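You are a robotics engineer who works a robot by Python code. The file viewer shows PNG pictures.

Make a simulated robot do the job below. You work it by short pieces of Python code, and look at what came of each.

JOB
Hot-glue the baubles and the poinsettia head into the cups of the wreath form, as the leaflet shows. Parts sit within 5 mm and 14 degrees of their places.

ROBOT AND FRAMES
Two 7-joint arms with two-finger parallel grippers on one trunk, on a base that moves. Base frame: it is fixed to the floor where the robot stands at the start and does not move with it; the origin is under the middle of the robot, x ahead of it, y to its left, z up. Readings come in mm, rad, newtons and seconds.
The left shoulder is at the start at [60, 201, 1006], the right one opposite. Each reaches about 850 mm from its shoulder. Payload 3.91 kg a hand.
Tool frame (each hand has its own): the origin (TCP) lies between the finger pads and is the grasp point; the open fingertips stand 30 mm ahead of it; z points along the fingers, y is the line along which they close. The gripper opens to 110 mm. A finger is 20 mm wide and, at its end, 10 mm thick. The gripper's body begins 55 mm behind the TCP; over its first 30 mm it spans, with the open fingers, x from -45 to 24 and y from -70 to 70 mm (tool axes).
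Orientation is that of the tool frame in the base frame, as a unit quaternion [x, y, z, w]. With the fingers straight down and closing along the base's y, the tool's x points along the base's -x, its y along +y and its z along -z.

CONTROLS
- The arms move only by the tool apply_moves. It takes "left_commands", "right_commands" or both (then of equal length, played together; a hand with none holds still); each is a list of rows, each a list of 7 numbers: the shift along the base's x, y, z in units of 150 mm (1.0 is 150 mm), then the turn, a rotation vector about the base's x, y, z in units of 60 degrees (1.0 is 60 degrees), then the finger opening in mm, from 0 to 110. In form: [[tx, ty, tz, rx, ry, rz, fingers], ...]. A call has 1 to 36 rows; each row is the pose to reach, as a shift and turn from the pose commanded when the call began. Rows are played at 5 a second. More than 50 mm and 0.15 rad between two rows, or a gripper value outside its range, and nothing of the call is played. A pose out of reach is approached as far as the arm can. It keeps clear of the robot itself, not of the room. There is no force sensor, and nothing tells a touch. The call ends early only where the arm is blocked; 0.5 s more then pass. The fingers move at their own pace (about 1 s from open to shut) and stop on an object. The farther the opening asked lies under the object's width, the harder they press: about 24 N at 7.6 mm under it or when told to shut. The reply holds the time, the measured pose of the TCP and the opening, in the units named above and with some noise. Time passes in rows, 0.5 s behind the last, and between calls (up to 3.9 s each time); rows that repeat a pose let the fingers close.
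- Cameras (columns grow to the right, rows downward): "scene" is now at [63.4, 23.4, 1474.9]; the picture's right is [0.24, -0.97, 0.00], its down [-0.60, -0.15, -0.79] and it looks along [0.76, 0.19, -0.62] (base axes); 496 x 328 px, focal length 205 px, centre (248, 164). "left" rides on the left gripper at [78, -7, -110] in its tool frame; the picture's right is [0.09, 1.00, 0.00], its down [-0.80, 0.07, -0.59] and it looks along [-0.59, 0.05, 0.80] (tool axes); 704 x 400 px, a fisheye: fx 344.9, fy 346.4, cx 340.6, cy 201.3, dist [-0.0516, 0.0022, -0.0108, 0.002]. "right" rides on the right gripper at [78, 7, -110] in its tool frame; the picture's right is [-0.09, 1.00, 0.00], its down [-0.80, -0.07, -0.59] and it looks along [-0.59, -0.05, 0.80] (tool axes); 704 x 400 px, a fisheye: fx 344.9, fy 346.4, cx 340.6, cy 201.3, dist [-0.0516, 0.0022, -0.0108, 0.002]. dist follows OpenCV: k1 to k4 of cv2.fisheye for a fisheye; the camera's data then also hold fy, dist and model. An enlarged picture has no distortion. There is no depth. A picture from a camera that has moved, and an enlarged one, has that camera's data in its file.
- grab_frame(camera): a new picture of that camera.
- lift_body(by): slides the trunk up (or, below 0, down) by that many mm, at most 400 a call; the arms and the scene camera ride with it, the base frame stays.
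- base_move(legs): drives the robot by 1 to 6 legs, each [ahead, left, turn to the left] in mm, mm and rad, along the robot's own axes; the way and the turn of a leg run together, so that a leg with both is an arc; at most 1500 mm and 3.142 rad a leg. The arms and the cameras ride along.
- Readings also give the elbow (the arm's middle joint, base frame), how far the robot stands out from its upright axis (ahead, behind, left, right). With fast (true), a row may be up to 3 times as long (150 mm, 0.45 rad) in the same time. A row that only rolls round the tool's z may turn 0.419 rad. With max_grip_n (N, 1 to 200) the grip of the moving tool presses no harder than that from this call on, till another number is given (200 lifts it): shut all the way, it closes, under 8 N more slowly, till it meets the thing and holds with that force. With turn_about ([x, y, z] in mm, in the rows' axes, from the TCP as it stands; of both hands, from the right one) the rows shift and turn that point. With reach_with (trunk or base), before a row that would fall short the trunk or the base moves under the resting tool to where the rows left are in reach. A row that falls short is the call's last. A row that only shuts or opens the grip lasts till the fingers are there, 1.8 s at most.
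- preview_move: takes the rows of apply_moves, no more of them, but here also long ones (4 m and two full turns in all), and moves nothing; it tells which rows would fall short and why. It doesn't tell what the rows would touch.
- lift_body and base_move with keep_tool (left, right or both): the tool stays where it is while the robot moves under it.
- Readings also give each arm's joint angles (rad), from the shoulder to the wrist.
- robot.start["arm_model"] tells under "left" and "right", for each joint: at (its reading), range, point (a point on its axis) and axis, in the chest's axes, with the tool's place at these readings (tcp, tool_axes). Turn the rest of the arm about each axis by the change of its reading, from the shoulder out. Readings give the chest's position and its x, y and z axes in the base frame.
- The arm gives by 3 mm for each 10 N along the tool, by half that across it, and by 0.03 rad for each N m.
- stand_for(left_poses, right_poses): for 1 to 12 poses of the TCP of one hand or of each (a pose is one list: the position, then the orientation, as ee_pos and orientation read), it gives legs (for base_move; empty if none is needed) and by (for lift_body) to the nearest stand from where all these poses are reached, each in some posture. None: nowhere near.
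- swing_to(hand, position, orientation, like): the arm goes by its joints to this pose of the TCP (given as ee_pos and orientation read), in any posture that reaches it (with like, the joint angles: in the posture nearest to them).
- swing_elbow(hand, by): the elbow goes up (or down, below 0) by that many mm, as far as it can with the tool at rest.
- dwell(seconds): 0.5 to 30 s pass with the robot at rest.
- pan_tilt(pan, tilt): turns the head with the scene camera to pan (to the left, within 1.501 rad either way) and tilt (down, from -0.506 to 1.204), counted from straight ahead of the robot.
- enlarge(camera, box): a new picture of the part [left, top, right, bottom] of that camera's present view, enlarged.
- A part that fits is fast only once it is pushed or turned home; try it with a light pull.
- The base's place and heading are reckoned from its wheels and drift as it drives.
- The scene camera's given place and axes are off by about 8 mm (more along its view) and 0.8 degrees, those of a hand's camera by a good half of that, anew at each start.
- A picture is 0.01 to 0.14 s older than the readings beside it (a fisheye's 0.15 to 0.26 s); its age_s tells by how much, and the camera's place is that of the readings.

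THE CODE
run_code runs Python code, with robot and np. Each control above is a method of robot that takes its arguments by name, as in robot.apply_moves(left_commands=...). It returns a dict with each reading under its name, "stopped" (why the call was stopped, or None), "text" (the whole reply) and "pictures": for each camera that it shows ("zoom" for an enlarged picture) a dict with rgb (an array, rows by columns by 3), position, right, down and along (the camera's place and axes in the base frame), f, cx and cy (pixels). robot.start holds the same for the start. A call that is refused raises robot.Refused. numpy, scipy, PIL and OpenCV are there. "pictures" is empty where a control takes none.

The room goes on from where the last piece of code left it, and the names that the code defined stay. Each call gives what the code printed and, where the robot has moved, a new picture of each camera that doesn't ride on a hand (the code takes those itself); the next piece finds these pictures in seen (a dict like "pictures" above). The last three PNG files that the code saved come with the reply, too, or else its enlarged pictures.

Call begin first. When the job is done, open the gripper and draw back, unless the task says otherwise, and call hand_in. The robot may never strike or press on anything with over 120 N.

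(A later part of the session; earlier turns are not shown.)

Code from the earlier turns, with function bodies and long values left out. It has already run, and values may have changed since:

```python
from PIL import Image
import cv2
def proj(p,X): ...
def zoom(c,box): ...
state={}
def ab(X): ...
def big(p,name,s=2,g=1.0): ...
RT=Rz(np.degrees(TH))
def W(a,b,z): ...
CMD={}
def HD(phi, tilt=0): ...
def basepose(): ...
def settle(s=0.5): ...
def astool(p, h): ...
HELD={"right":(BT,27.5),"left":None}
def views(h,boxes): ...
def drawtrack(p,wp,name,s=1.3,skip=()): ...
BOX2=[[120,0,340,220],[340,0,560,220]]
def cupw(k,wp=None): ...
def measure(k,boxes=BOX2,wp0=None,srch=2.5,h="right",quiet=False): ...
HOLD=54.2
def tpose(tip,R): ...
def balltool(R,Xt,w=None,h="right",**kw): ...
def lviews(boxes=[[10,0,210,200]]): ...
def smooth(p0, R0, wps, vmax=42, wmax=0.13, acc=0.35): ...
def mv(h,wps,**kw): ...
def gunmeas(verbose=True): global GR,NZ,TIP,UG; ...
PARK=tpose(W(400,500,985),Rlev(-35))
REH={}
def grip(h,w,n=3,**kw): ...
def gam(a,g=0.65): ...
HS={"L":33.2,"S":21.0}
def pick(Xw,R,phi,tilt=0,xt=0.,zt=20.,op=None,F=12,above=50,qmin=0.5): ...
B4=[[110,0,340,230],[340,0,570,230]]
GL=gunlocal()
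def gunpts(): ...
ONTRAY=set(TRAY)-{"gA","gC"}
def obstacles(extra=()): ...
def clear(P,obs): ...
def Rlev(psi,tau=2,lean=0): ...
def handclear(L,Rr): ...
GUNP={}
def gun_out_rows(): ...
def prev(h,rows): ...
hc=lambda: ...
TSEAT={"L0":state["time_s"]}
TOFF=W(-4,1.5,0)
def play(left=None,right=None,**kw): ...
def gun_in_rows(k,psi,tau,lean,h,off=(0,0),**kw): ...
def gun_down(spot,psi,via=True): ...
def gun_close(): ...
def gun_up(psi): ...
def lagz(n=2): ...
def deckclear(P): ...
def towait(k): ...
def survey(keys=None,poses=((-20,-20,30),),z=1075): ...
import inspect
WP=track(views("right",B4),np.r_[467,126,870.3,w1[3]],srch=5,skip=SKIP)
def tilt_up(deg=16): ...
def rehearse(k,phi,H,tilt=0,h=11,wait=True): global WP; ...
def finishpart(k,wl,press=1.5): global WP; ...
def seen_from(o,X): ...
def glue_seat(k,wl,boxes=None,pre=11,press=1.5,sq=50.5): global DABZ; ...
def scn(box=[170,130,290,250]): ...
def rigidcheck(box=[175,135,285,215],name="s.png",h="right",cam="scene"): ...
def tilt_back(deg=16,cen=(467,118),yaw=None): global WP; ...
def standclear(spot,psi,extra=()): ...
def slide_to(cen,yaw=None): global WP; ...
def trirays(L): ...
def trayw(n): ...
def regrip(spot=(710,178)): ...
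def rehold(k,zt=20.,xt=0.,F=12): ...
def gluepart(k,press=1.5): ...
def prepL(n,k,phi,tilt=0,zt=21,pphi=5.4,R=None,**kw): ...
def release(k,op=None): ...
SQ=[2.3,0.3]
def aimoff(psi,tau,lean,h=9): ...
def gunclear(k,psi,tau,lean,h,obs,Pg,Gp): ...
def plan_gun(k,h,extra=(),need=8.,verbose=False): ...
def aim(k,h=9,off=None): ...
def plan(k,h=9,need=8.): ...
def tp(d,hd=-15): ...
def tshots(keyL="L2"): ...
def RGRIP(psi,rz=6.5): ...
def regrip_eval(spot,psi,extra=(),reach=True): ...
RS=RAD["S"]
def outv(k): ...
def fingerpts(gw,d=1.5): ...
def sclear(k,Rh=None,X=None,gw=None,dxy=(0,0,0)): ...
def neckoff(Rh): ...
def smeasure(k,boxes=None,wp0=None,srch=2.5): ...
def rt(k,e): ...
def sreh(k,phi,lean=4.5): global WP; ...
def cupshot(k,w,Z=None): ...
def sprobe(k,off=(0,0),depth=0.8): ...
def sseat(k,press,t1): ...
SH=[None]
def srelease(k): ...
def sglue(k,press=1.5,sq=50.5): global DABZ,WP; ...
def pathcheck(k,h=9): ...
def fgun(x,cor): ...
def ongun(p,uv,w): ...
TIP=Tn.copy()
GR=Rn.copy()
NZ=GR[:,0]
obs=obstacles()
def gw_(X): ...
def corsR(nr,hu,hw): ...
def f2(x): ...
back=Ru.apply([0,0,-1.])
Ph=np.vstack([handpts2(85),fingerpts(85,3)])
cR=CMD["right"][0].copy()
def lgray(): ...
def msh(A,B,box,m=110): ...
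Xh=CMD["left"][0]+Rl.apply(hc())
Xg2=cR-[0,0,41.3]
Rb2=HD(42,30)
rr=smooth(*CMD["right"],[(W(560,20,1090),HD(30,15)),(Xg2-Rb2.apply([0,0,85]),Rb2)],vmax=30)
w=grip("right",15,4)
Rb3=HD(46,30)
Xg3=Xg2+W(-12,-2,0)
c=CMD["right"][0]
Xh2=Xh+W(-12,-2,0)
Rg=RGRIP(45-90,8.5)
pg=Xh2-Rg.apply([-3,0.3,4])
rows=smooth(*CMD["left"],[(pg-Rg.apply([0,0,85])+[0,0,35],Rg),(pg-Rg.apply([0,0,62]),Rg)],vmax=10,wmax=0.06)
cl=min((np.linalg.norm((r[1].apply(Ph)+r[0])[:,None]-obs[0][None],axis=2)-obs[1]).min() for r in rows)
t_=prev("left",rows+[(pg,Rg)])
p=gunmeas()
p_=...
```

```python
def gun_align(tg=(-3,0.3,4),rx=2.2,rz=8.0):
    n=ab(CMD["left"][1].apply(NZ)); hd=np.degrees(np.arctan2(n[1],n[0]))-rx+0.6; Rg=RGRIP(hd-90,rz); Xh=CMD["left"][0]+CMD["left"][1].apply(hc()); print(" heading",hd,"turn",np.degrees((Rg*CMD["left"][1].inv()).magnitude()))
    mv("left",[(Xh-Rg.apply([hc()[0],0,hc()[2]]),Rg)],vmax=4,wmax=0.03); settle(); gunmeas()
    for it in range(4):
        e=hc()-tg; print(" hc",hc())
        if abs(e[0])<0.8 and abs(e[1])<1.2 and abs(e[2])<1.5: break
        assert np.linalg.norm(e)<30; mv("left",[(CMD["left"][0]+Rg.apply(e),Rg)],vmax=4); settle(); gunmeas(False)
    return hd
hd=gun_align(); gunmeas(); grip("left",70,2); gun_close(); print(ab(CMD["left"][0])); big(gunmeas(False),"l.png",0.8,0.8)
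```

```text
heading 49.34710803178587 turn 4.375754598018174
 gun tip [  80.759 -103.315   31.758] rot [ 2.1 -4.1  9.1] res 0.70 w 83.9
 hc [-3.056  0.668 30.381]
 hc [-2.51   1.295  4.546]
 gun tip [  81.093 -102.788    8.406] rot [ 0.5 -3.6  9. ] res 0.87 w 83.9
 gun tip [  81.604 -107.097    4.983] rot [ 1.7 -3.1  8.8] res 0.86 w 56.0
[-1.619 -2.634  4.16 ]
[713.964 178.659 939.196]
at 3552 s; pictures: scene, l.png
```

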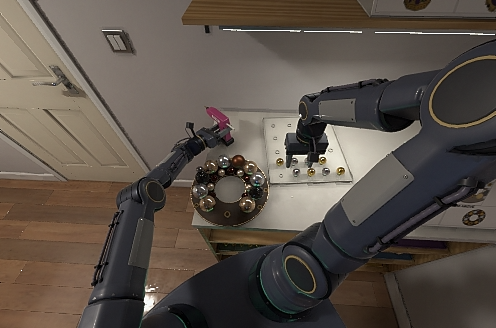

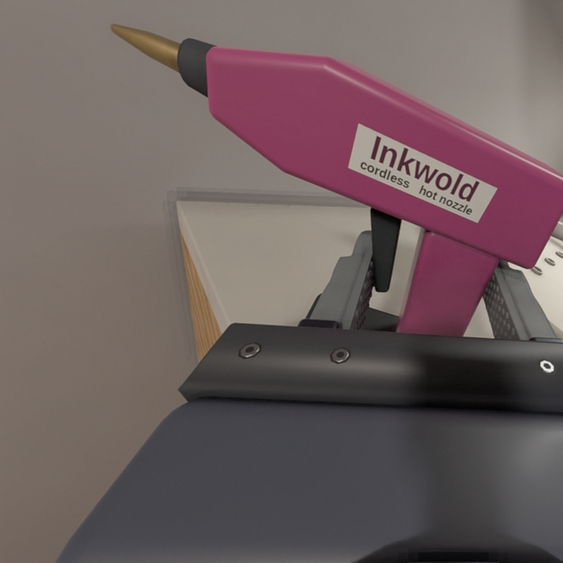

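```python
gun_up(-45)
out=survey(poses=((-20,-20,30),(130,60,20),(90,130,60)))
big(views("right",[[170,0,510,300]])[0],"r.png",1.3,0.7)
```

```text
gun tip [  82.835 -106.565    3.883] rot [ 1.8 -2.4  9.4] res 0.84 w 55.7
[-1.498 -2.993  4.285] [0.398, 0.667, -0.044, 1.806, -1.754, -1.302, -1.023]
L6 [(array([0.4, 0.8]), 30.5, 0.71)] was [0.5 0.7]
L3 [(array([1.3, 1.1]), 32.0, 0.79)] was [1.2 1.4]
L0 [(array([-0.3, -0.8]), 34.1, 0.9)] was [-0.5 -0.8]
L1 [(array([0.4, 0.1]), 34.0, 0.95)] was [ 0.3 -0. ]
L4 [(array([-0.2,  0.4]), 33.3, 0.9), (array([-0.1,  0.3]), 33.7, 0.98)] was [-0.2  0.6]
L7 [(array([-0.9,  0.7]), 32.9, 0.91)] was [-1.   0.4]
L5 [(array([0. , 0.7]), 34.1, 0.76), (array([0.2, 0.6]), 34.3, 0.97)] was [0.2 0.4]
L2 [(array([ 1.3, -1.5]), 42.3, 0.52)] was [-0.1 -0.1]
S2 [(array([ 1.4, -1.1]), 19.2, 0.53), (array([1.2, 2.1]), 21.7, 0.97)] was [1.3 2.1]
at 3574 s; pictures: scene, r.png
```

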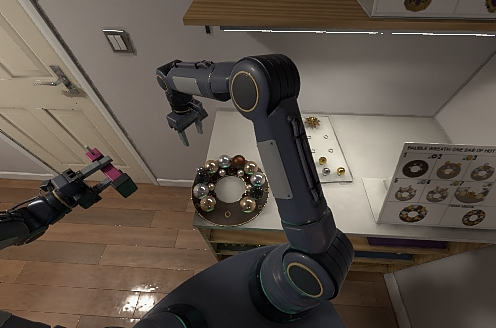

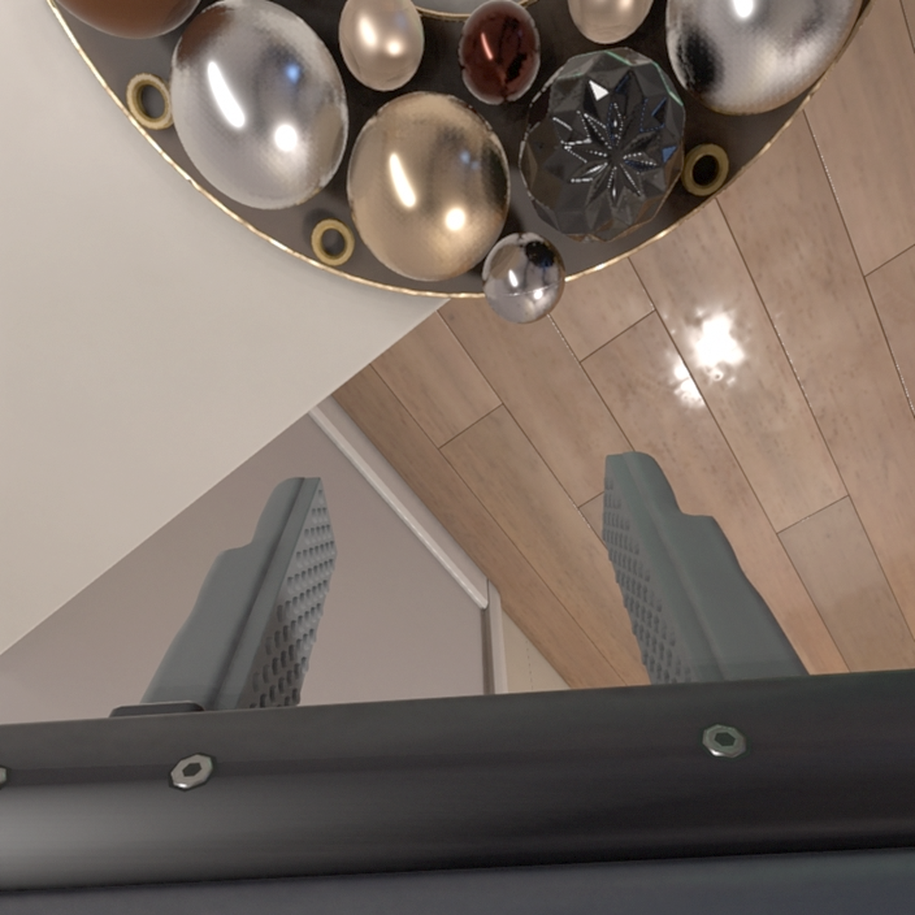

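```python
mv("right",[(W(600,-80,1040),HD(5.4))])
def gunclear(k,psi,tau,lean,h,obs,Pg,Gp):
    o=aimoff(psi,tau,lean,h); tg=cupw(k)+W(o[0],o[1],h); P_,R_=tpose(tg,Rlev(psi,tau,lean)); P=R_.apply(Pg)+P_; a=np.radians(psi)
    return min(clear(P,obs),clear(P+W(1.5*np.cos(a),1.5*np.sin(a),0),obs)+0.5,deckclear(P)-8)
def plan_gun(k,h,extra=(),need=7.,verbose=False,maxlean=16):
    obs=obstacles(extra); Pg=gunpts(); out=[]; Gp=GL@GR.T+TIP
    for psi in (-40,-30,-50,-20,-60,-70,-10):
        for tau in (-12,-8,-4,0,3,6,9,12,15):
            for lean in range(-4,maxlean+1,4):
                c=gunclear(k,psi,tau,lean,h,obs,Pg,Gp); nz=Rlev(psi,tau,lean).apply(NZ); ang=np.degrees(np.arccos(-nz[2]))
                out.append((min(c,need)*10-abs(tau)*0.6-max(lean-8,0)*0.8-ang*0.2-abs(psi+40)*0.12,psi,tau,lean,round(float(c),1),round(ang)))
    out.sort(reverse=True); bad=set()
    for o in out[:200]:
        if (o[1],o[2],o[3]//9) in bad: continue
        rows=gun_in_rows(k,*o[1:4],h-8,vmax=90,wmax=0.25,acc=1); rows=rows+[(rows[-1][0]+W(-12,-8,0),rows[-1][1])]
        t=prev("left",rows)
        if verbose: print(o,t[:120])
        if t.startswith("every"): print(" nozzle off vertical",o[5],"skipped",len(bad)); return o[1:5]
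        bad.add((o[1],o[2],o[3]//9))
    raise RuntimeError("no gun pose")
SQ[0]=1.5; ex=[]
for k in ["S6","S8","S4","S0","S1","S3","S5","S7","P"]:
    try: print(k,plan_gun(k,9,extra=ex))
    except Exception as e: print(k,"fail",e)
    if k!="P": ex.append(k)
```

```text
nozzle off vertical 11 skipped 1
S6 (-20, 0, 8, 6.8)
 nozzle off vertical 8 skipped 2
S8 (-60, 6, 16, 8.3)
 nozzle off vertical 16 skipped 0
S4 (-20, 15, 16, 6.9)
 nozzle off vertical 5 skipped 0
S0 (-70, 3, 16, 0.9)
 nozzle off vertical 3 skipped 0
S1 (-40, 0, 16, 4.9)
 nozzle off vertical 16 skipped 0
S3 (-10, 15, 16, 6.3)
 nozzle off vertical 17 skipped 0
S5 (-10, 12, 8, 9.0)
 nozzle off vertical 13 skipped 1
S7 (-40, 6, 8, 9.2)
 nozzle off vertical 14 skipped 0
P (-40, 12, 16, 6.9)
at 3577 s; pictures: scene
```

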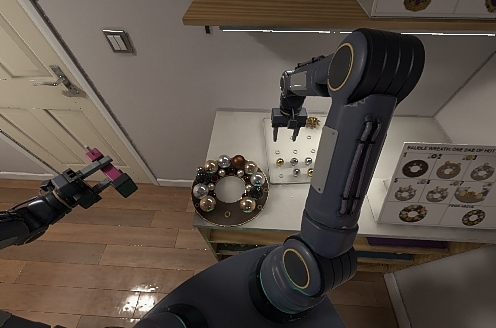

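```python
def deckclear(P):
    bp=basepose(); A=P@RT.as_matrix(); m=np.hypot(A[:,0]-bp[0],A[:,1]-bp[1])<325
    return (A[m,2].min()-925) if m.any() else 99
print(state["stands out"]); ex=[]
for k in ["S6","S8","S4","S0","S1","S3","S5","S7","P"]:
    try: print(k,plan_gun(k,9,extra=ex))
    except Exception as e: print(k,"fail",e)
    if k!="P": ex.append(k)
```

```text
[554.0, 287.0, 435.0, 451.0]
 nozzle off vertical 11 skipped 1
S6 (-20, 0, 8, 6.8)
 nozzle off vertical 14 skipped 0
S8 (-50, 12, 16, 6.9)
 nozzle off vertical 16 skipped 0
S4 (-20, 15, 16, 6.9)
 nozzle off vertical 7 skipped 0
S0 (-70, -8, 16, 7.9)
 nozzle off vertical 11 skipped 0
S1 (-70, -12, 16, 6.2)
 nozzle off vertical 16 skipped 0
S3 (-10, 15, 16, 6.3)
 nozzle off vertical 17 skipped 0
S5 (-10, 12, 8, 9.0)
 nozzle off vertical 15 skipped 0
S7 (-40, 9, 8, 7.4)
 nozzle off vertical 14 skipped 0
P (-20, 12, 16, 6.9)
at 3577 s; pictures: scene
```

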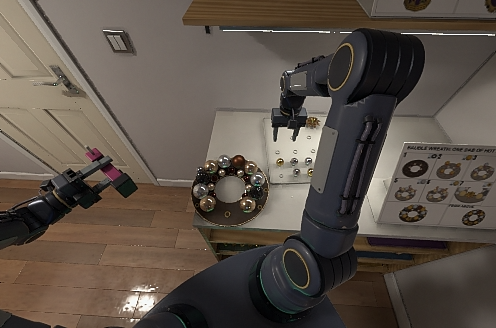

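```python
def cands(k,h,extra=(),maxtilt=16.5):
    obs=obstacles(extra); Pg=gunpts(); Gp=None; out=[]
    for psi in (-40,-30,-50,-20,-60,-70,-10,-80):
        for tau in (-12,-9,-6,-3,0,3,6,9,12):
            for lean in range(0,17,2):
                tl=np.hypot(tau,lean)
                if tl>maxtilt: continue
                c=gunclear(k,psi,tau,lean,h,obs,Pg,Gp); ang=np.degrees(np.arccos(-Rlev(psi,tau,lean).apply(NZ)[2])); out.append((psi,tau,lean,round(float(c),1),round(ang),tl))
    return out
def plan_gun(k,h,extra=(),need=7.,verbose=False):
    out=[(min(c,need)*10-max(tl-8,0)*1.0-abs(tau)*0.3-ang*0.2-abs(psi+40)*0.12,psi,tau,lean,c,ang) for psi,tau,lean,c,ang,tl in cands(k,h,extra)]
    out.sort(reverse=True); bad=set()
    for o in out[:300]:
        if (o[1],o[2],o[3]//6) in bad: continue
        rows=gun_in_rows(k,*o[1:4],h-6,vmax=90,wmax=0.25,acc=1); rows=rows+[(rows[-1][0]+W(-12,-8,0),rows[-1][1])]
        t=prev("left",rows)
        if verbose: print(o,t[:120])
        if t.startswith("every"): print(" nozzle off vertical",o[5],"skipped",len(bad),end=" "); return o[1:5]
        bad.add((o[1],o[2],o[3]//6))
    raise RuntimeError("no gun pose")
for h in (9,12):
    ex=[]
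    for k in ["S6","S8","S4","S0","S1","S3"]:
        try: print(h,k,plan_gun(k,h,extra=ex))
        except Exception as e: print(k,"fail",e)
        ex.append(k)
```

```text
nozzle off vertical 14 skipped 1 9 S6 (-20, 3, 6, 9.2)
 nozzle off vertical 9 skipped 7 9 S8 (-50, 6, 14, -0.0)
 nozzle off vertical 5 skipped 0 9 S4 (-40, 3, 16, 5.2)
 nozzle off vertical 3 skipped 0 9 S0 (-80, -3, 16, 7.4)
 nozzle off vertical 3 skipped 0 9 S1 (-30, -3, 16, 5.3)
 nozzle off vertical 5 skipped 0 9 S3 (-10, 3, 16, 5.2)
 nozzle off vertical 11 skipped 0 12 S6 (-20, 0, 8, 7.8)
 nozzle off vertical 9 skipped 5 12 S8 (-50, 6, 14, 3.0)
 nozzle off vertical 5 skipped 0 12 S4 (-40, 3, 16, 6.0)
 nozzle off vertical 5 skipped 0 12 S0 (-80, -3, 14, 8.1)
 nozzle off vertical 3 skipped 0 12 S1 (-30, -3, 16, 6.1)
 nozzle off vertical 5 skipped 0 12 S3 (-10, 3, 16, 6.0)
at 3577 s; pictures: scene
```

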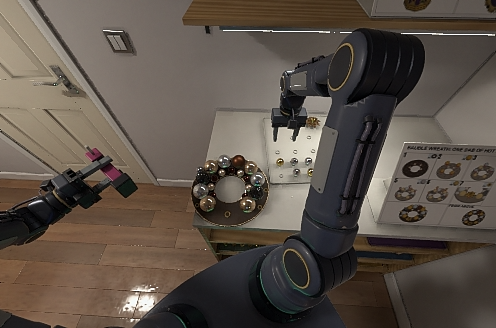

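```python
cs=sorted(cands("S8",9,["S6"],22),key=lambda c:-min(c[3],8)+c[5]*0.15); seen_=set()
for c in cs[:400]:
    key=(c[0],c[1])
    if key in seen_ or c[3]<3: continue
    seen_.add(key); rows=gun_in_rows("S8",*c[:3],3,vmax=90,wmax=0.25,acc=1); t=prev("left",rows); print(c[:5],round(c[5]),t[:140])
```

```text
(-50, 12, 16, 6.9, 14) 20 every row is in reach
(-60, 12, 16, 5.9, 14) 20 every row is in reach
(-70, 12, 16, 5.9, 14) 20 every row is in reach
(-80, 12, 16, 5.9, 14) 20 every row is in reach
(-40, 12, 14, 5.3, 14) 18 every row is in reach
(-40, 9, 16, 4.3, 11) 18 every row is in reach
(-50, 9, 16, 4.3, 11) 18 every row is in reach
(-60, 9, 16, 4.3, 11) 18 every row is in reach
(-70, 9, 16, 4.3, 11) 18 every row is in reach
(-80, 9, 16, 4.3, 11) 18 every row is in reach
(-30, 12, 12, 3.6, 15) 17 left hand would fall short: row 7 (row 7: the arm would meet the robot's body; short by 11.0 mm and 0.0 rad; the last pose is in reach with
at 3577 s; pictures: scene
```

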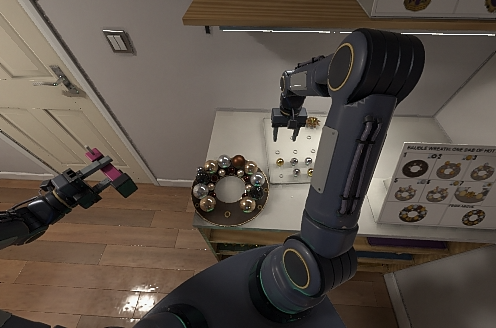

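```python
def plan_gun(k,h,extra=(),need=7.,verbose=False,maxtilt=16.5):
    out=[(min(c,need)*10-max(tl-8,0)*1.0-abs(tau)*0.3-ang*0.2-abs(psi+40)*0.12,psi,tau,lean,c,ang) for psi,tau,lean,c,ang,tl in cands(k,h,extra,maxtilt)]
    out.sort(reverse=True); bad=set()
    for o in out[:300]:
        if (o[1],o[2],o[3]//6) in bad: continue
        rows=gun_in_rows(k,*o[1:4],h-6,vmax=90,wmax=0.25,acc=1); rows=rows+[(rows[-1][0]+W(-10,-6,0),rows[-1][1])]
        t=prev("left",rows)
        if verbose: print(o,t[:120])
        if t.startswith("every"): print(" nozzle off vertical",o[5],"skipped",len(bad),end=" "); return o[1:5]
        bad.add((o[1],o[2],o[3]//6))
    raise RuntimeError("no gun pose")
def plan(k,h=9,need=7.,**kw):
    GUNP[k]=(-40,0,0,0); towait(k); GUNP[k]=plan_gun(k,h,need=need,**kw); print(" gun plan",GUNP[k]); towait(k); return pathcheck(k,h)
def sreh(k,phi,lean=4.5):
    global WP
    X0,R=HELD["right"]; sgn=np.sign(W(np.cos(np.radians(phi)),np.sin(np.radians(phi)),0)@outv(k)); assert sgn*X0[0]>4
    Rh=HD(phi,-sgn*lean); H=HS["S"]; tcp=cupw(k)+[0,0,H]-Rh.apply(X0)-neckoff(Rh); c=CMD["right"][0]
    rows=smooth(*CMD["right"],[(np.r_[c[:2],max(c[2],1010)],None),(np.r_[tcp[:2],1010],Rh)]); t=prev("right",rows[::2]+[rows[-1],(np.r_[tcp[:2],960],Rh),(tcp-[0,0,3],Rh)]); assert t.startswith("every"),t
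    assert handclear([tuple(CMD["left"])],rows+[(tcp,Rh)])>25
    play(right=rows); settle()
    X,q,Zt=balltool(R,X0); print(" in hand",X,round(q,2),"q",state["right_joint angles"]); assert q>0.6 and sgn*X[0]>4.5; HELD["right"]=(X,R)
    e,w,ps,st=smeasure(k,BOX2,srch=4); WP=w.copy(); WP[2]=870.3
    REH[k]=dict(hov=CMD["right"][0]-np.r_[e[:2],0]+outv(k)*3,R=Rh,z=CMD["right"][0][2]-(e[2]-H),H=H,first=(0,0),pre=21); r=REH[k]
    print(" clear ball/fingers",sclear(k,dxy=-neckoff(Rh)),"seen",st)
    mv("right",[(np.r_[r["hov"][:2],r["z"]+45],None)]); mv("right",[(np.r_[r["hov"][:2],r["z"]+21],None)],vmax=12); settle()
    e,w,ps,st=smeasure(k); print(" at pre",rt(k,e),st); c=CMD["right"][0]; r["hov"][:2]=(c-e+outv(k)*2.5)[:2]; r["z"]=c[2]-(e[2]-H); WP=np.r_[w[:2],870.3,w[3]]
def sprobe(k,depth=0.8):
    r=REH[k]; H=r["H"]; Rh=r["R"]; o=outv(k); bias=o*r.get("bias",0.15)
    settle(); e,w,ps,st=smeasure(k); c=CMD["right"][0]; zs=c[2]-(e[2]-H); xy=(c-(e-bias)*0.8)[:2]; e0=e; a=cupshot(k,w)
    play(right=[(np.r_[xy,zs+z],Rh) for z in (17,11,8.5,7.2)]); settle(); e1,w1,_,_=smeasure(k,wp0=w); d=e1-bias; d[2]=0
    if np.linalg.norm(d)>0.4: xy=xy-d[:2]*0.75
    play(right=[(np.r_[xy,zs+z],Rh) for z in (6.3,4.5,2.5,depth)]); settle(); lg,v=lagz(3); e2,w2,_,_=smeasure(k,wp0=w)
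    print(" pre",rt(k,e0),"above rim",rt(k,e1),"down",rt(k,e2),"lag %.1f"%lg,"form",w.round(1),w2.round(1))
    Z=views("right",[[250,60,450,260]])[0]; Image.fromarray(np.hstack([a,cv2.resize(gam(Z["rgb"],0.6),a.shape[:2])])).save("r.png")
    mv("right",[(np.r_[xy,zs+8],Rh),(np.r_[r["hov"][:2],zs+26],Rh)],vmax=6); return lg,e2
src_=inspect.getsource(sseat).replace("for z in (12,8.5,7.2)","for z in (17,11,7.2)").replace("np.hypot(*e[:2])>4:","np.hypot(*e[:2])>7:").replace("e,w,ps,st=smeasure(k); SH","e,w,ps,st=smeasure(k,srch=3.5); SH"); exec(src_)
def sprep(n,k,phi,**kw):
    sgn=np.sign(W(np.cos(np.radians(phi)),np.sin(np.radians(phi)),0)@outv(k))
    a=pick(trayw(n)+TOFF,RS,5.4,xt=6.0*sgn,zt=21,F=14); ONTRAY.discard(n); Image.fromarray(cv2.resize(a,(300,300))).save("p.png")
    sreh(k,phi+WP[3]); lg,e=sprobe(k); c=plan(k,**kw); settle(); print(" hold",balltool(RS,HELD["right"][0])[:2]); return lg,e,c
sprep("ss2","S6",-62)
```

```text
hover [ 539.484 -145.198  886.33 ] [ 539.306 -145.203  886.8  ] 0.95
 at [ 539.631 -145.014  886.891] [-0.486  0.183  0.025] 0.91
LAG right [-3.312 -2.644  0.   ]
LAG right [-2.953 -2.677  0.4  ]
LAG right [-4.664 -1.294  0.2  ]
 held [ 6.3   -0.135 20.388] 0.96 30.6 30.6
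 in hand [ 6.551 -0.107 20.031] 0.9 q [-0.281, 0.499, -0.651, 1.836, 0.049, 0.815, 1.246]
 clear ball/fingers (4.1, [6.9, 6.6]) seen (306, 0.9386503067484663, np.float64(1.4423868642049913))
 at pre [ 2.72 -0.76 21.1 ] (204, 0.966824644549763, np.float64(1.3921432929607513))
 pre [ 2.75 -0.67 21.18] above rim [0.75 0.06 7.1 ] down [ 0.29 -0.82  1.41] lag 0.4 form [459.9 117.4 870.3   2.6] [460.2 117.5 869.7   2.7]
 nozzle off vertical 11 skipped 0  gun plan (-10, 0, 8, 7.0)
 path in [ 5.5 99.  15.9] out [ 8.3 99.  23.3]
 hold (array([ 6.362, -0.187, 20.219]), 0.975)
at 3602 s; pictures: scene, p.png, r.png
```

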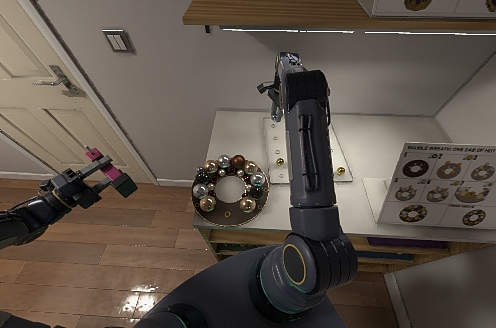

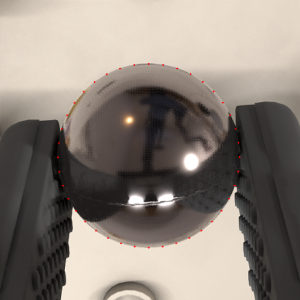

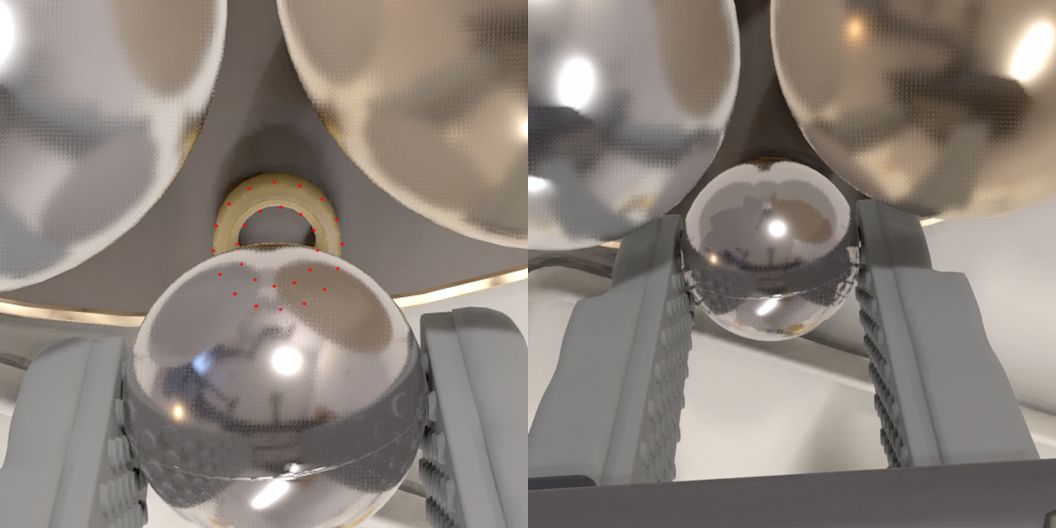

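```python
c=plan("S6",need=9.); assert c>6
sglue("S6")
```

```text
nozzle off vertical 14 skipped 0  gun plan (-20, 3, 6, 9.2)
 path in [ 7.8 99.  23.1] out [10.3 99.  30.4]
 gun tip [  90.431 -104.96     1.46 ] rot [ 3.1 -1.2 10.2] res 0.93 w 54.8
 tip-aim [ 1.7  7.2 38.4] wl [458.4 118.7 869.9   2.4] 31 0.97 0.79 lag [-0.8 -1.2  0.7]
 tip-aim [0.3 1.3 9.5] wl [458.8 117.5 869.4   2.3] 37 0.9 0.97 lag [-1.  -1.5  0.3]
 tip-aim [-0.5 -0.1  8.9] wl [458.7 117.5 869.4   2.4] 35 0.88 0.94 lag [-0.8 -0.5  0.6]
 rows 16 11 hand clearance 53
 squeeze w 52.1 (np.float64(0.5511996853284384), array([4.2, 1.6]))
  pre [ 2.51 -0.19 20.56] 201
  rim [1.04 0.79 6.74]
LAG right [-3.498 -0.757  2.691]
  try (0, 0) lag 2.7 [ 0.43 -0.07  1.17] at 7.4 s
 placed S6 free [2.44 0.05 0.22] at seat z [ 2.49  0.04 -0.  ] 0.97
 gun tip [  77.03  -115.334    2.327] rot [1.2 1.1 0.7] res 0.90 w 55.1
[ 9.329 -0.26   6.05 ]
at 3627 s; pictures: scene, dab.png, r.png
```

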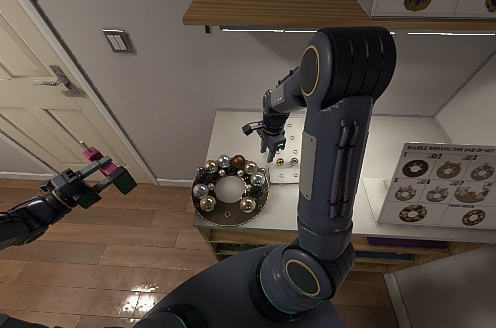

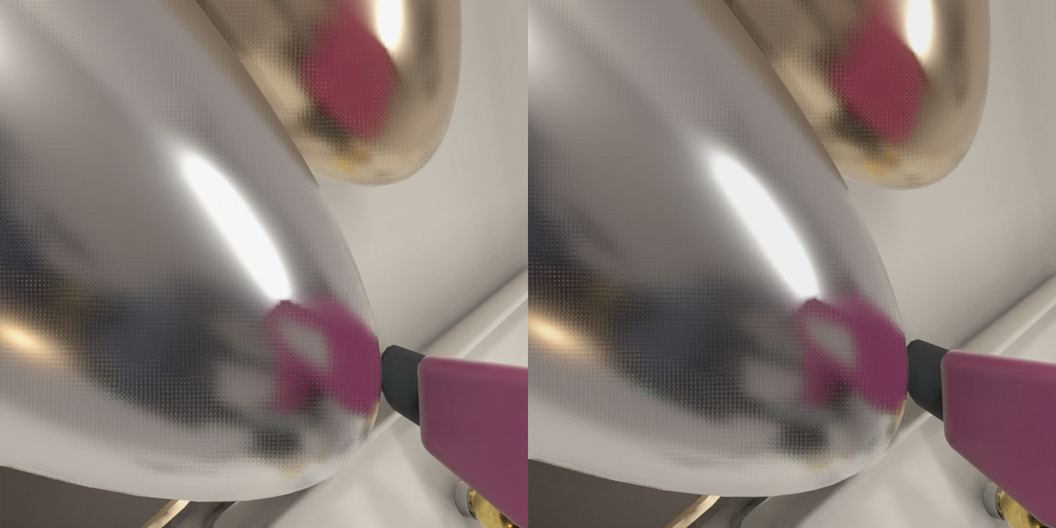

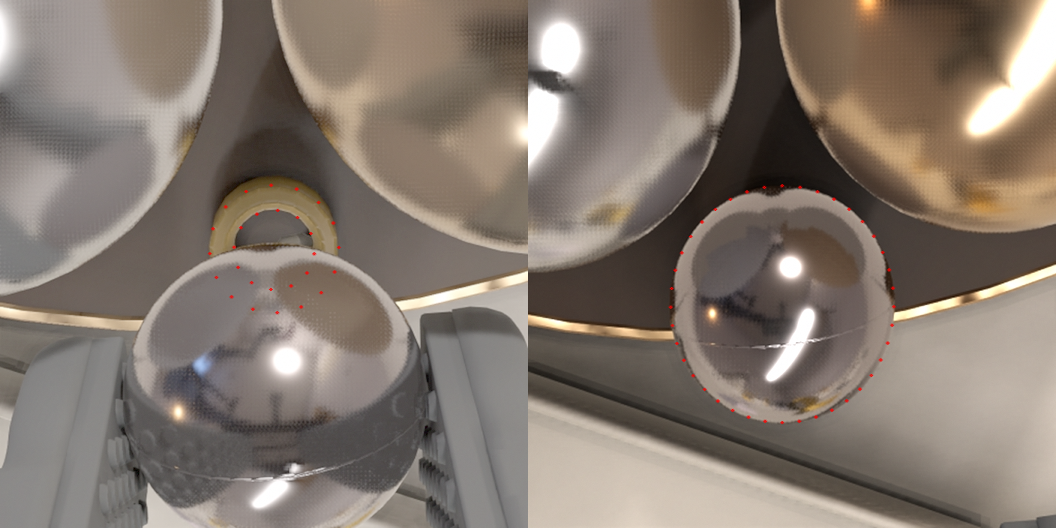

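```python
mv("right",[(np.r_[CMD["right"][0][:2],1060],None),(W(470,-120,1060),HD(5.4))]); gunmeas(); print(hc())
c,t=regrip_eval((709,178),-45); print([x[0] for x in c],t); assert min(c[2][0],c[3][0])>15
gun_down((709,178),-45); big(gunmeas(False),"l.png",0.8,0.8)
```

```text
gun tip [  77.029 -115.334    2.318] rot [1.2 1.1 0.7] res 0.90 w 55.1
[ 9.327 -0.26   6.041]
[3.9, 5.9, 24.0, 31.2] every row is in reach
 clear 44.7 226
 gun tip [  77.586 -114.904    2.154] rot [1.4 1.1 0.9] res 0.92 w 55.5
 gun tip [  77.593 -114.897    2.193] rot [1.4 1.  0.9] res 0.91 w 55.5
 gun tip [  77.601 -114.902    2.102] rot [1.4 1.  0.9] res 0.91 w 55.5
 lag [-0.4 -1.3  1.2] [ 9.44  -0.111  6.152]
 gun tip [  76.726 -114.35    -0.206] rot [2.  1.6 0.5] res 0.91 w 69.7
[9.443 0.875 5.761] up [ 0.044 -0.051  0.998] tip [802.336 262.426 983.755]
at 3649 s; pictures: scene, l.png
```

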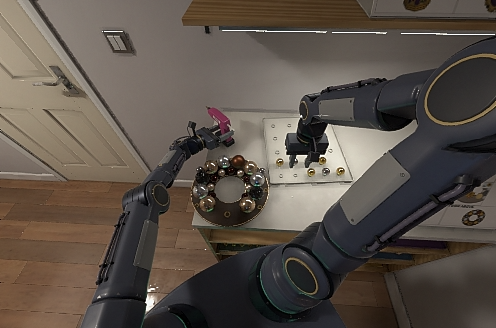

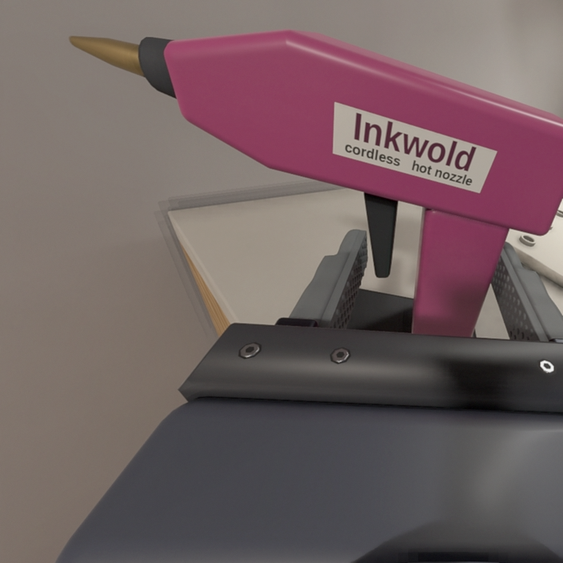

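```python
Zt=astool(zoom("left",[240,60,480,300]),"left"); a=gam(Zt["rgb"],0.6)
# rectified side view in gun coordinates on the plane w=-10
s=8; ns=np.arange(-70,-185,-1/s); us=np.arange(0,-105,-1/s); N,U=np.meshgrid(ns,us)
def rect(w):
    X=np.stack([N,U,np.full_like(N,w)],-1).reshape(-1,3)@GR.T+TIP; uv=np.array(proj(Zt,X)); uv=uv if uv.shape[-1]==2 else uv.T
    im=cv2.remap(a,uv[:,0].reshape(N.shape).astype(np.float32),uv[:,1].reshape(N.shape).astype(np.float32),cv2.INTER_LINEAR)
    for n in range(-70,-185,-10): im[:,int((-70-n)*s)]=(0,255,255)
    for u in range(0,-105,-10): im[int(-u*s),:]=(0,255,255)
    return im
Image.fromarray(np.hstack([rect(-7),rect(-14)])).save("l.png")
```

```text
at 3649 s; pictures: l.png
```

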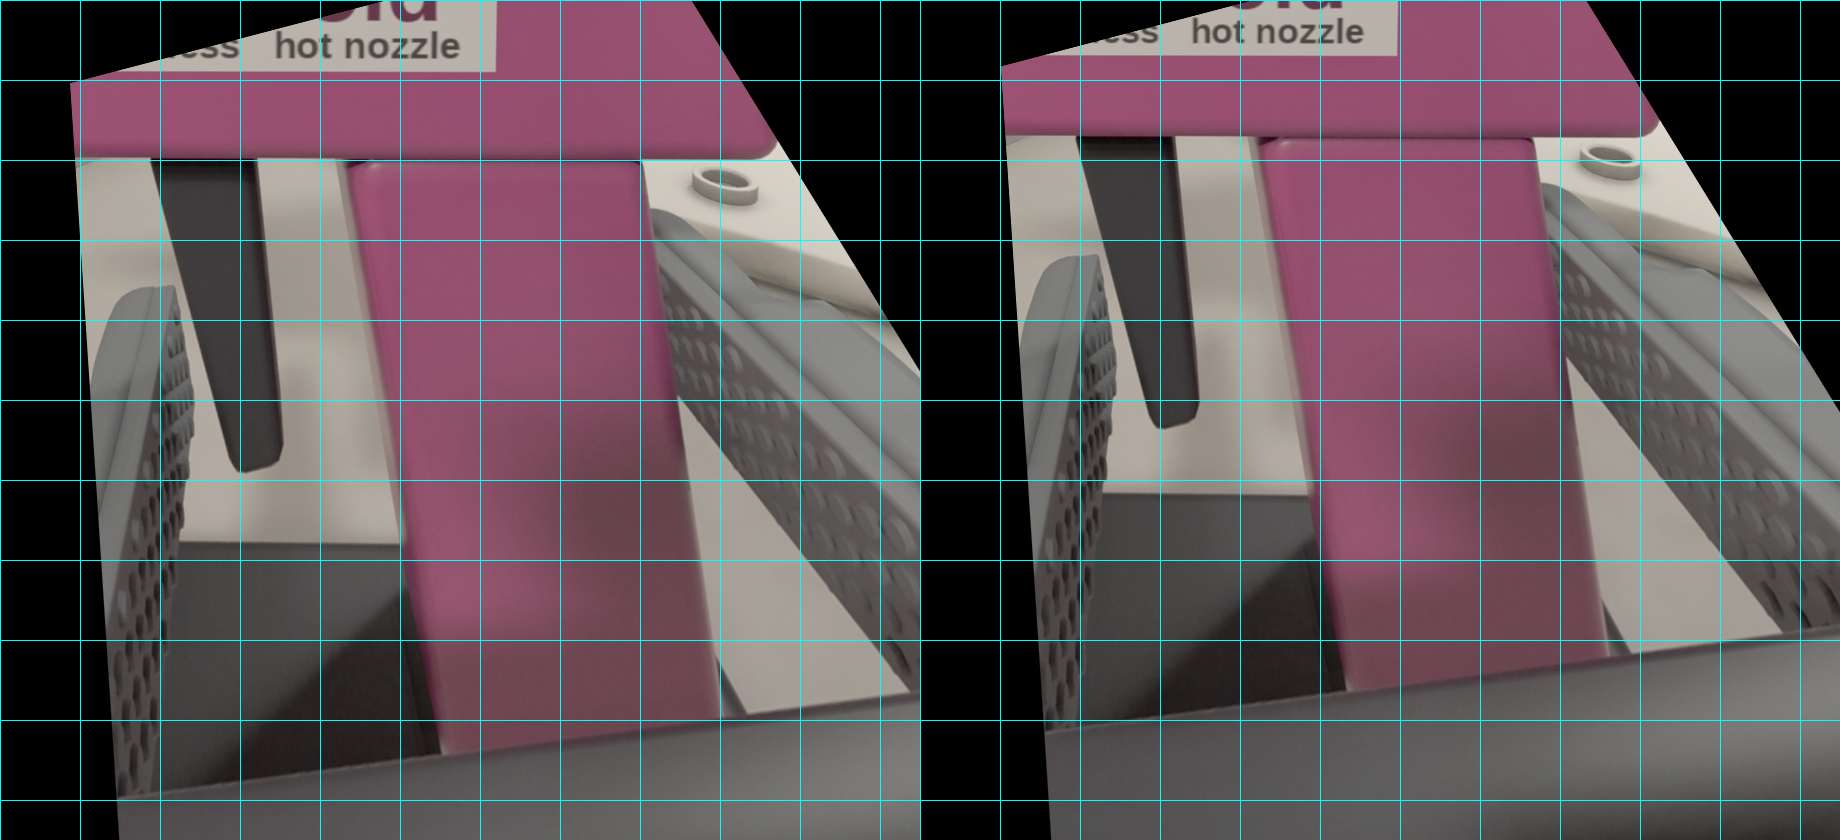

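```python
hd=gun_align(tg=(-5.5,0.3,3.5),rx=2.2,rz=6.0); gunmeas(); gun_close(); gun_up(-45); big(gunmeas(False),"l.png",0.8,0.8)
```

```text
heading 44.915085360025586 turn 7.678748118315371
 gun tip [  88.934 -107.799   -0.289] rot [ 4.7 -1.6  6.5] res 0.95 w 69.7
 hc [ 9.814 -0.425  6.786]
 hc [-5.633  0.442  2.292]
 gun tip [  73.894 -106.84    -1.185] rot [ 3.7 -2.8  6.7] res 0.77 w 69.7
 gun tip [  73.449 -109.563    1.335] rot [ 2.8 -3.4  6.5] res 0.78 w 56.4
[-5.663 -1.958  2.597]
 gun tip [  74.114 -109.481    1.402] rot [ 2.8 -3.4  6.8] res 0.77 w 56.1
[-5.511 -2.253  2.55 ] [0.417, 0.665, -0.017, 1.805, -1.766, -1.293, -1.019]
at 3672 s; pictures: scene, l.png
```

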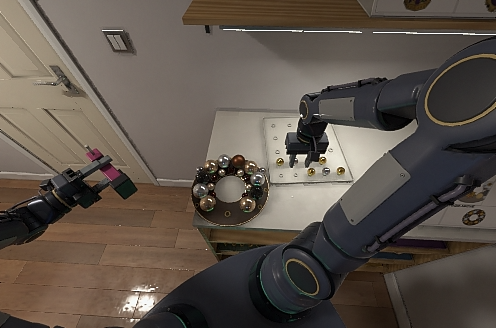

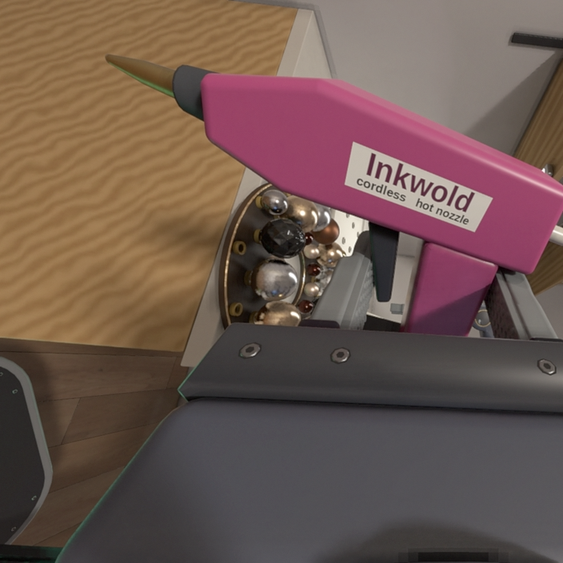

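```python
src_=inspect.getsource(sglue) if False else None
def sglue(k,press=1.5,sq=50.5,h=9):
    global WP,DABZ
    h0=hc().copy(); p,wl=aim(k,h=h); X0,R=HELD["right"]; r=REH[k]; print(" hc",h0.round(1),hc().round(1),state["left_grip_width"])
    if hc()[0]>4 or np.linalg.norm(hc()-h0)>4.5: play(left=gun_out_rows()); raise RuntimeError("gun crept")
    if k!="P":
        X,q,_=balltool(R,X0)
        if q>0.6 and np.linalg.norm(X-X0)>1.3: print(" slid in hand",X0,X); play(left=gun_out_rows()); raise RuntimeError("slid")
    L=gun_out_rows()
    for dl in range(3,14):
        Rr=[tuple(CMD["right"])]*dl+smooth(*CMD["right"],[(r["hov"],r["R"]),(np.r_[r["hov"][:2],r["z"]+r["pre"]],None)],vmax=47,acc=0.4)
        c=handclear([l[:2] for l in L],Rr)
        if c>32: break
    print(" rows",len(L),len(Rr),"hand clearance %.0f"%c); assert c>32
    P=lviews([None])[0]; u,v=proj(P,cupw(k,wl)); l,t=int(np.clip(u-32,0,640)),int(np.clip(v-35,0,330)); box=[l,t,l+70,t+70]; d0=lviews([box])[0]; w0=state["left_grip_width"]
    w1=grip("left",sq,2); t1=state["time_s"]; d1=lviews([box])[0]; DABZ=(d0,d1,k,wl); print(" squeeze w",w0,w1)
    Image.fromarray(np.hstack([gam(d0["rgb"]),gam(d1["rgb"])])).resize((1056,528)).save("dab.png")
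    if w0-w1<2.0: grip("left",HOLD,1); raise RuntimeError("trigger not pulled")
    play(left=L,right=Rr)
    e,w=sseat(k,press,t1); a,w=srelease(k); Image.fromarray(np.hstack([SH[0],a])).save("r.png"); TSEAT[k]=state["time_s"]; WP=np.r_[w[:2],870.3,w[3]]
    gunmeas(); print(hc())
sprep("ss3","S0",-56)
```

```text
hover [ 595.594 -138.739  887.075] [ 595.718 -138.733  886.8  ] 0.93
 at [ 598.321 -138.296  882.925] [-0.391  0.299 -0.036] 0.85
 held [-5.915 -0.122 20.171] 0.97 30.6 30.6
Traceback (most recent call last):
  File "code293", line 22, in <module>
    sprep("ss3","S0",-56)
    ~~~~~^^^^^^^^^^^^^^^^
  File "code288", line 40, in sprep
    sreh(k,phi+WP[3]); lg,e=sprobe(k); c=plan(k,**kw); settle(); print(" hold",balltool(RS,HELD["right"][0])[:2]); return lg,e,c
    ~~~~^^^^^^^^^^^^^
  File "code288", line 19, in sreh
    assert handclear([tuple(CMD["left"])],rows+[(tcp,Rh)])>25
           ^^^^^^^^^^^^^^^^^^^^^^^^^^^^^^^^^^^^^^^^^^^^^^^^^^
AssertionError
at 3681 s; pictures: scene, p.png
```

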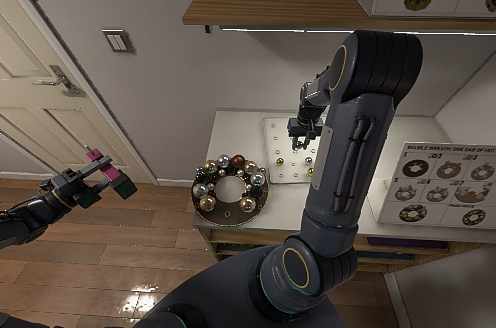

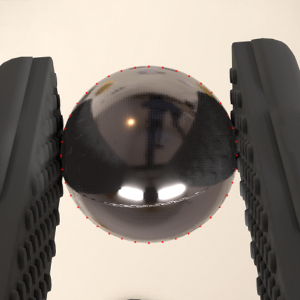

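```python
PARK0=(PARK[0].copy(),PARK[1]); PARK=(PARK0[0]+W(0,70,0),PARK0[1])
Rh=HD(-54,4.5); tcp=cupw("S0")+[0,0,40]
print([round(handclear([p_],[(tcp,Rh),(np.r_[tcp[:2],1010],Rh)])) for p_ in (PARK0,PARK)],prev("left",smooth(*CMD["left"],[PARK])))
mv("left",[PARK],vmax=25,acc=0.25); settle(); gunmeas(); print(hc())
def sprep2(k,phi,**kw):
    sreh(k,phi+WP[3]); lg,e=sprobe(k); c=plan(k,**kw); settle(); print(" hold",balltool(RS,HELD["right"][0])[:2]); return lg,e,c
sprep2("S0",-56)
```

```text
[19, 88] every row is in reach
 gun tip [  74.233 -109.447    1.315] rot [ 2.9 -3.4  6.9] res 0.77 w 56.1
[-5.487 -2.292  2.605]
 in hand [-6.263 -0.138 20.947] 0.95 q [-1.091, 0.911, -0.742, 1.735, 0.25, 0.89, 1.801]
 clear ball/fingers (3.6, [6.3, 6.1]) seen (114, 0.8142857142857143, np.float64(1.3770337082703885))
 at pre [ 2.3  -0.21 20.95] (41, 1.0, np.float64(0.6704749462611524))
 pre [ 2.42 -0.22 21.06] above rim [0.84 0.25 6.67] down [-0.73 -0.18  0.52] lag -0.4 form [458.5 118.  871.1   2.6] [456.5 117.5 871.4   1.8]
 nozzle off vertical 5 skipped 0  gun plan (-80, -3, 12, 6.8)
 path in [ 8.4 16.  99. ] out [10.6 23.3 99. ]
 hold (array([-5.915, -0.048, 20.136]), 0.9416666666666667)
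at 3702 s; pictures: scene, r.png
```

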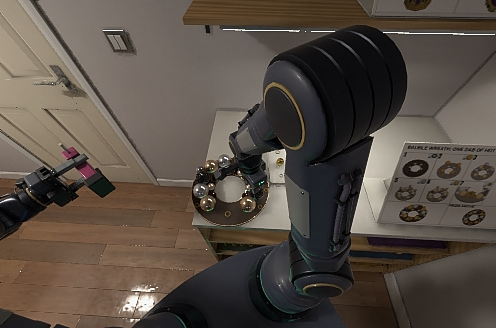

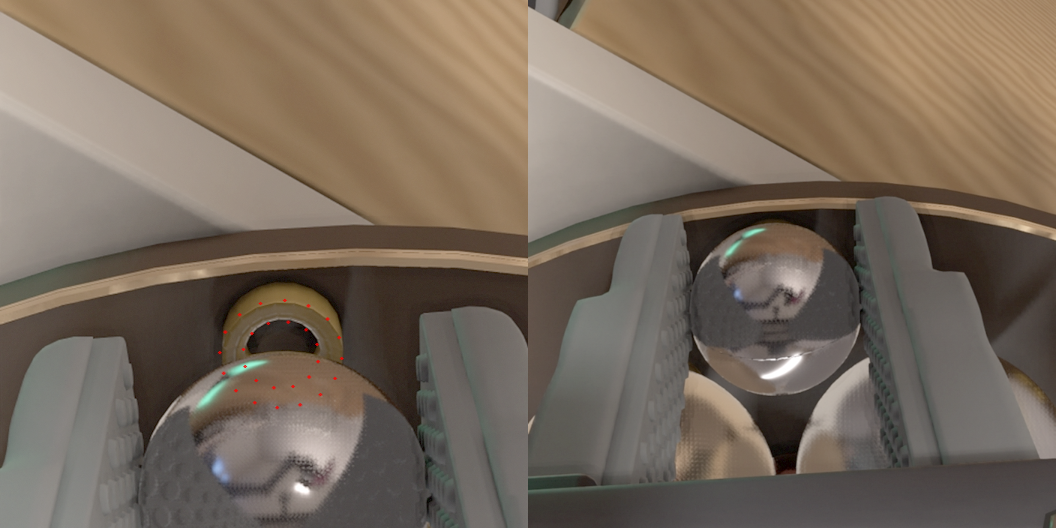

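```python
BIN=[[120,95,345,300],[345,95,570,300]]
def smeasure(k,boxes=None,wp0=None,srch=2.5):
    inn=HELD["right"][0][0]<0 and k[0]=="S"
    if inn and (boxes is None or boxes is BOX2): boxes=BIN
    e,w,ps,st=measure(k,boxes or B4,wp0=wp0,srch=srch,quiet=True); return e+neckoff(CMD["right"][1]),w,ps,st
r=REH["S0"]; mv("right",[(r["hov"],r["R"]),(np.r_[r["hov"][:2],r["z"]+r["pre"]],None)],vmax=47,acc=0.4); settle()
e,w,ps,st=smeasure("S0",srch=3.5); print(rt("S0",e),st,w); drawtrack(ps[0],w,"t0.png",0.8)
lg,e=sprobe("S0"); towait("S0")
```

```text
[ 2.72  0.55 21.47] (43, 1.0, np.float64(0.626990230330741)) [459.042 118.171 870.786   2.6  ]
 pre [ 2.65  0.59 21.53] above rim [ 1.07 -0.14  6.89] down [-0.17  0.57 -0.04] lag -0.8 form [459.  118.2 870.7   2.6] [458.3 117.8 871.6   2.1]
at 3713 s; pictures: scene, t0.png, r.png
```

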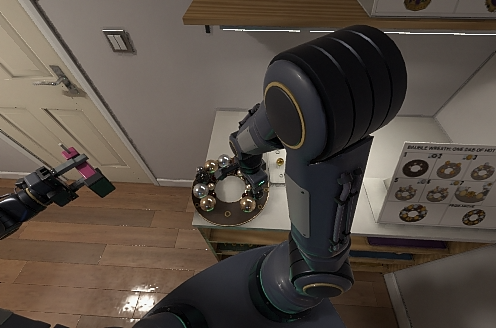

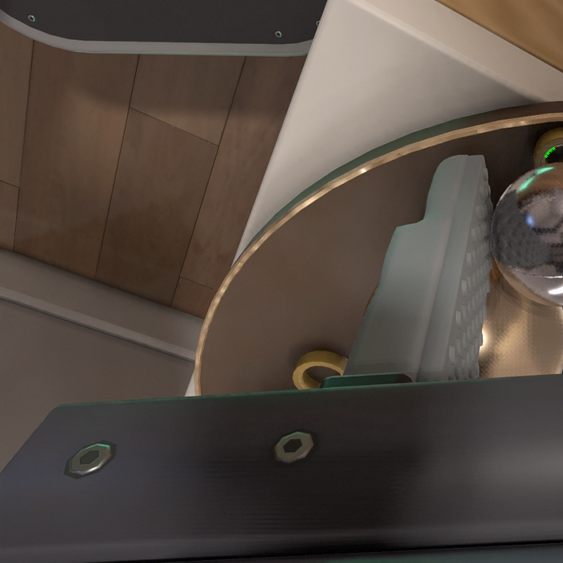

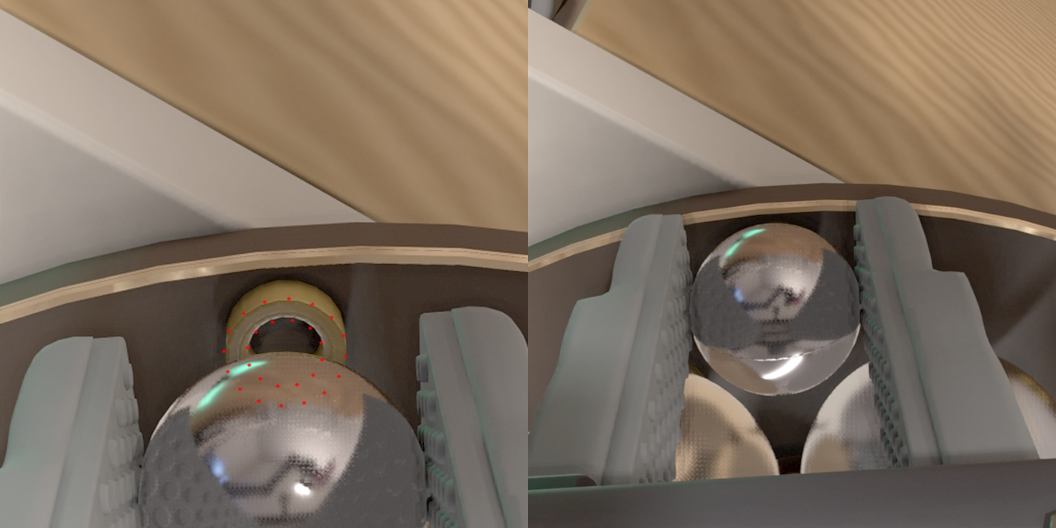

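```python
def sseat(k,press,t1):
    r=REH[k]; H=r["H"]; Rh=r["R"]; o=outv(k); tg=np.cross([0,0,1],o); bias=o*r.get("bias",0.15)
    settle(); e,w,ps,st=smeasure(k,srch=3.5); SH[0]=cupshot(k,w); print("  pre",rt(k,e),st[0])
    if st[0]<22 or np.hypot(*e[:2])>7: raise RuntimeError("lost track")
    c=CMD["right"][0]; zs=c[2]-(e[2]-H); xy=(c-(e-bias)*0.85)[:2]; play(right=[(np.r_[xy,zs+z],Rh) for z in (17,11,7.2)])
    for i,t in enumerate([(0,0),(0,0),(0.8,0),(0,0.8),(0,-0.8),(-0.6,0)]):
        settle(); e,w_,ps,st=smeasure(k,wp0=np.r_[w[:2],870.8,w[3]]); d=e-bias-o*t[0]-tg*t[1]; d[2]=0; print("  rim",rt(k,e),st[0]); c=CMD["right"][0]
        if st[0]>=14 and np.hypot(*e[:2])<2.5 and abs(e[2]-H-7.2)<2: w=w_; xy=(c-d*0.75)[:2] if np.linalg.norm(d)>0.4 else c[:2]
        else: xy=(c+o*t[0]+tg*t[1])[:2]
        play(right=[(np.r_[xy,zs+z],Rh) for z in (6.3,3.5,0.5,-press)]); t2=state["time_s"]; settle(); lg,v=lagz(1)
        e2,w2,ps,st=smeasure(k,wp0=np.r_[w[:2],w[2]-press,w[3]],srch=4); print("  try",t,"lag %.1f"%lg,rt(k,e2),st[0],"at %.1f s"%(t2-t1))
        if 3.0<=lg<4.8: lg,v=lagz(3); print("  lag again",v)
        if lg<3.0 or (lg<4.3 and e2[2]-H<2.5): return e2,w2
        play(right=[(np.r_[xy,zs+z],Rh) for z in (3,7.5)])
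    mv("right",[(np.r_[xy,zs+12],Rh),(np.r_[r["hov"][:2],zs+40],Rh)],vmax=8); raise RuntimeError("not seated")
sglue("S0")
```

```text
gun tip [  74.524 -109.364    1.28 ] rot [ 2.9 -3.3  7. ] res 0.72 w 56.1
 tip-aim [-1.3  0.1 37.3] wl [457.7 117.1 869.9   2.3] 204 0.71 1.75 lag [ 0.2 -0.1  0.8]
 tip-aim [ 0.4 -0.2 18.2] wl [457.3 116.9 869.7   2.4] 190 0.69 1.84 lag [-0.  -0.1  0.4]
 tip-aim [ 0.1 -0.   9. ] wl [457.2 117.1 869.7   2.3] 168 0.69 1.72 lag [ 1.1 -1.4  1.3]
 hc [-5.5 -2.3  2.6] [-5.4 -2.4  2.7] 56.1
 rows 14 14 hand clearance 52
 squeeze w 56.1 54.4
Traceback (most recent call last):
  File "code296", line 16, in <module>
    sglue("S0")
    ~~~~~^^^^^^
  File "code293", line 18, in sglue
    if w0-w1<2.0: grip("left",HOLD,1); raise RuntimeError("trigger not pulled")
                                       ^^^^^^^^^^^^^^^^^^^^^^^^^^^^^^^^^^^^^^^^
RuntimeError: trigger not pulled
at 3722 s; pictures: scene, dab.png
```

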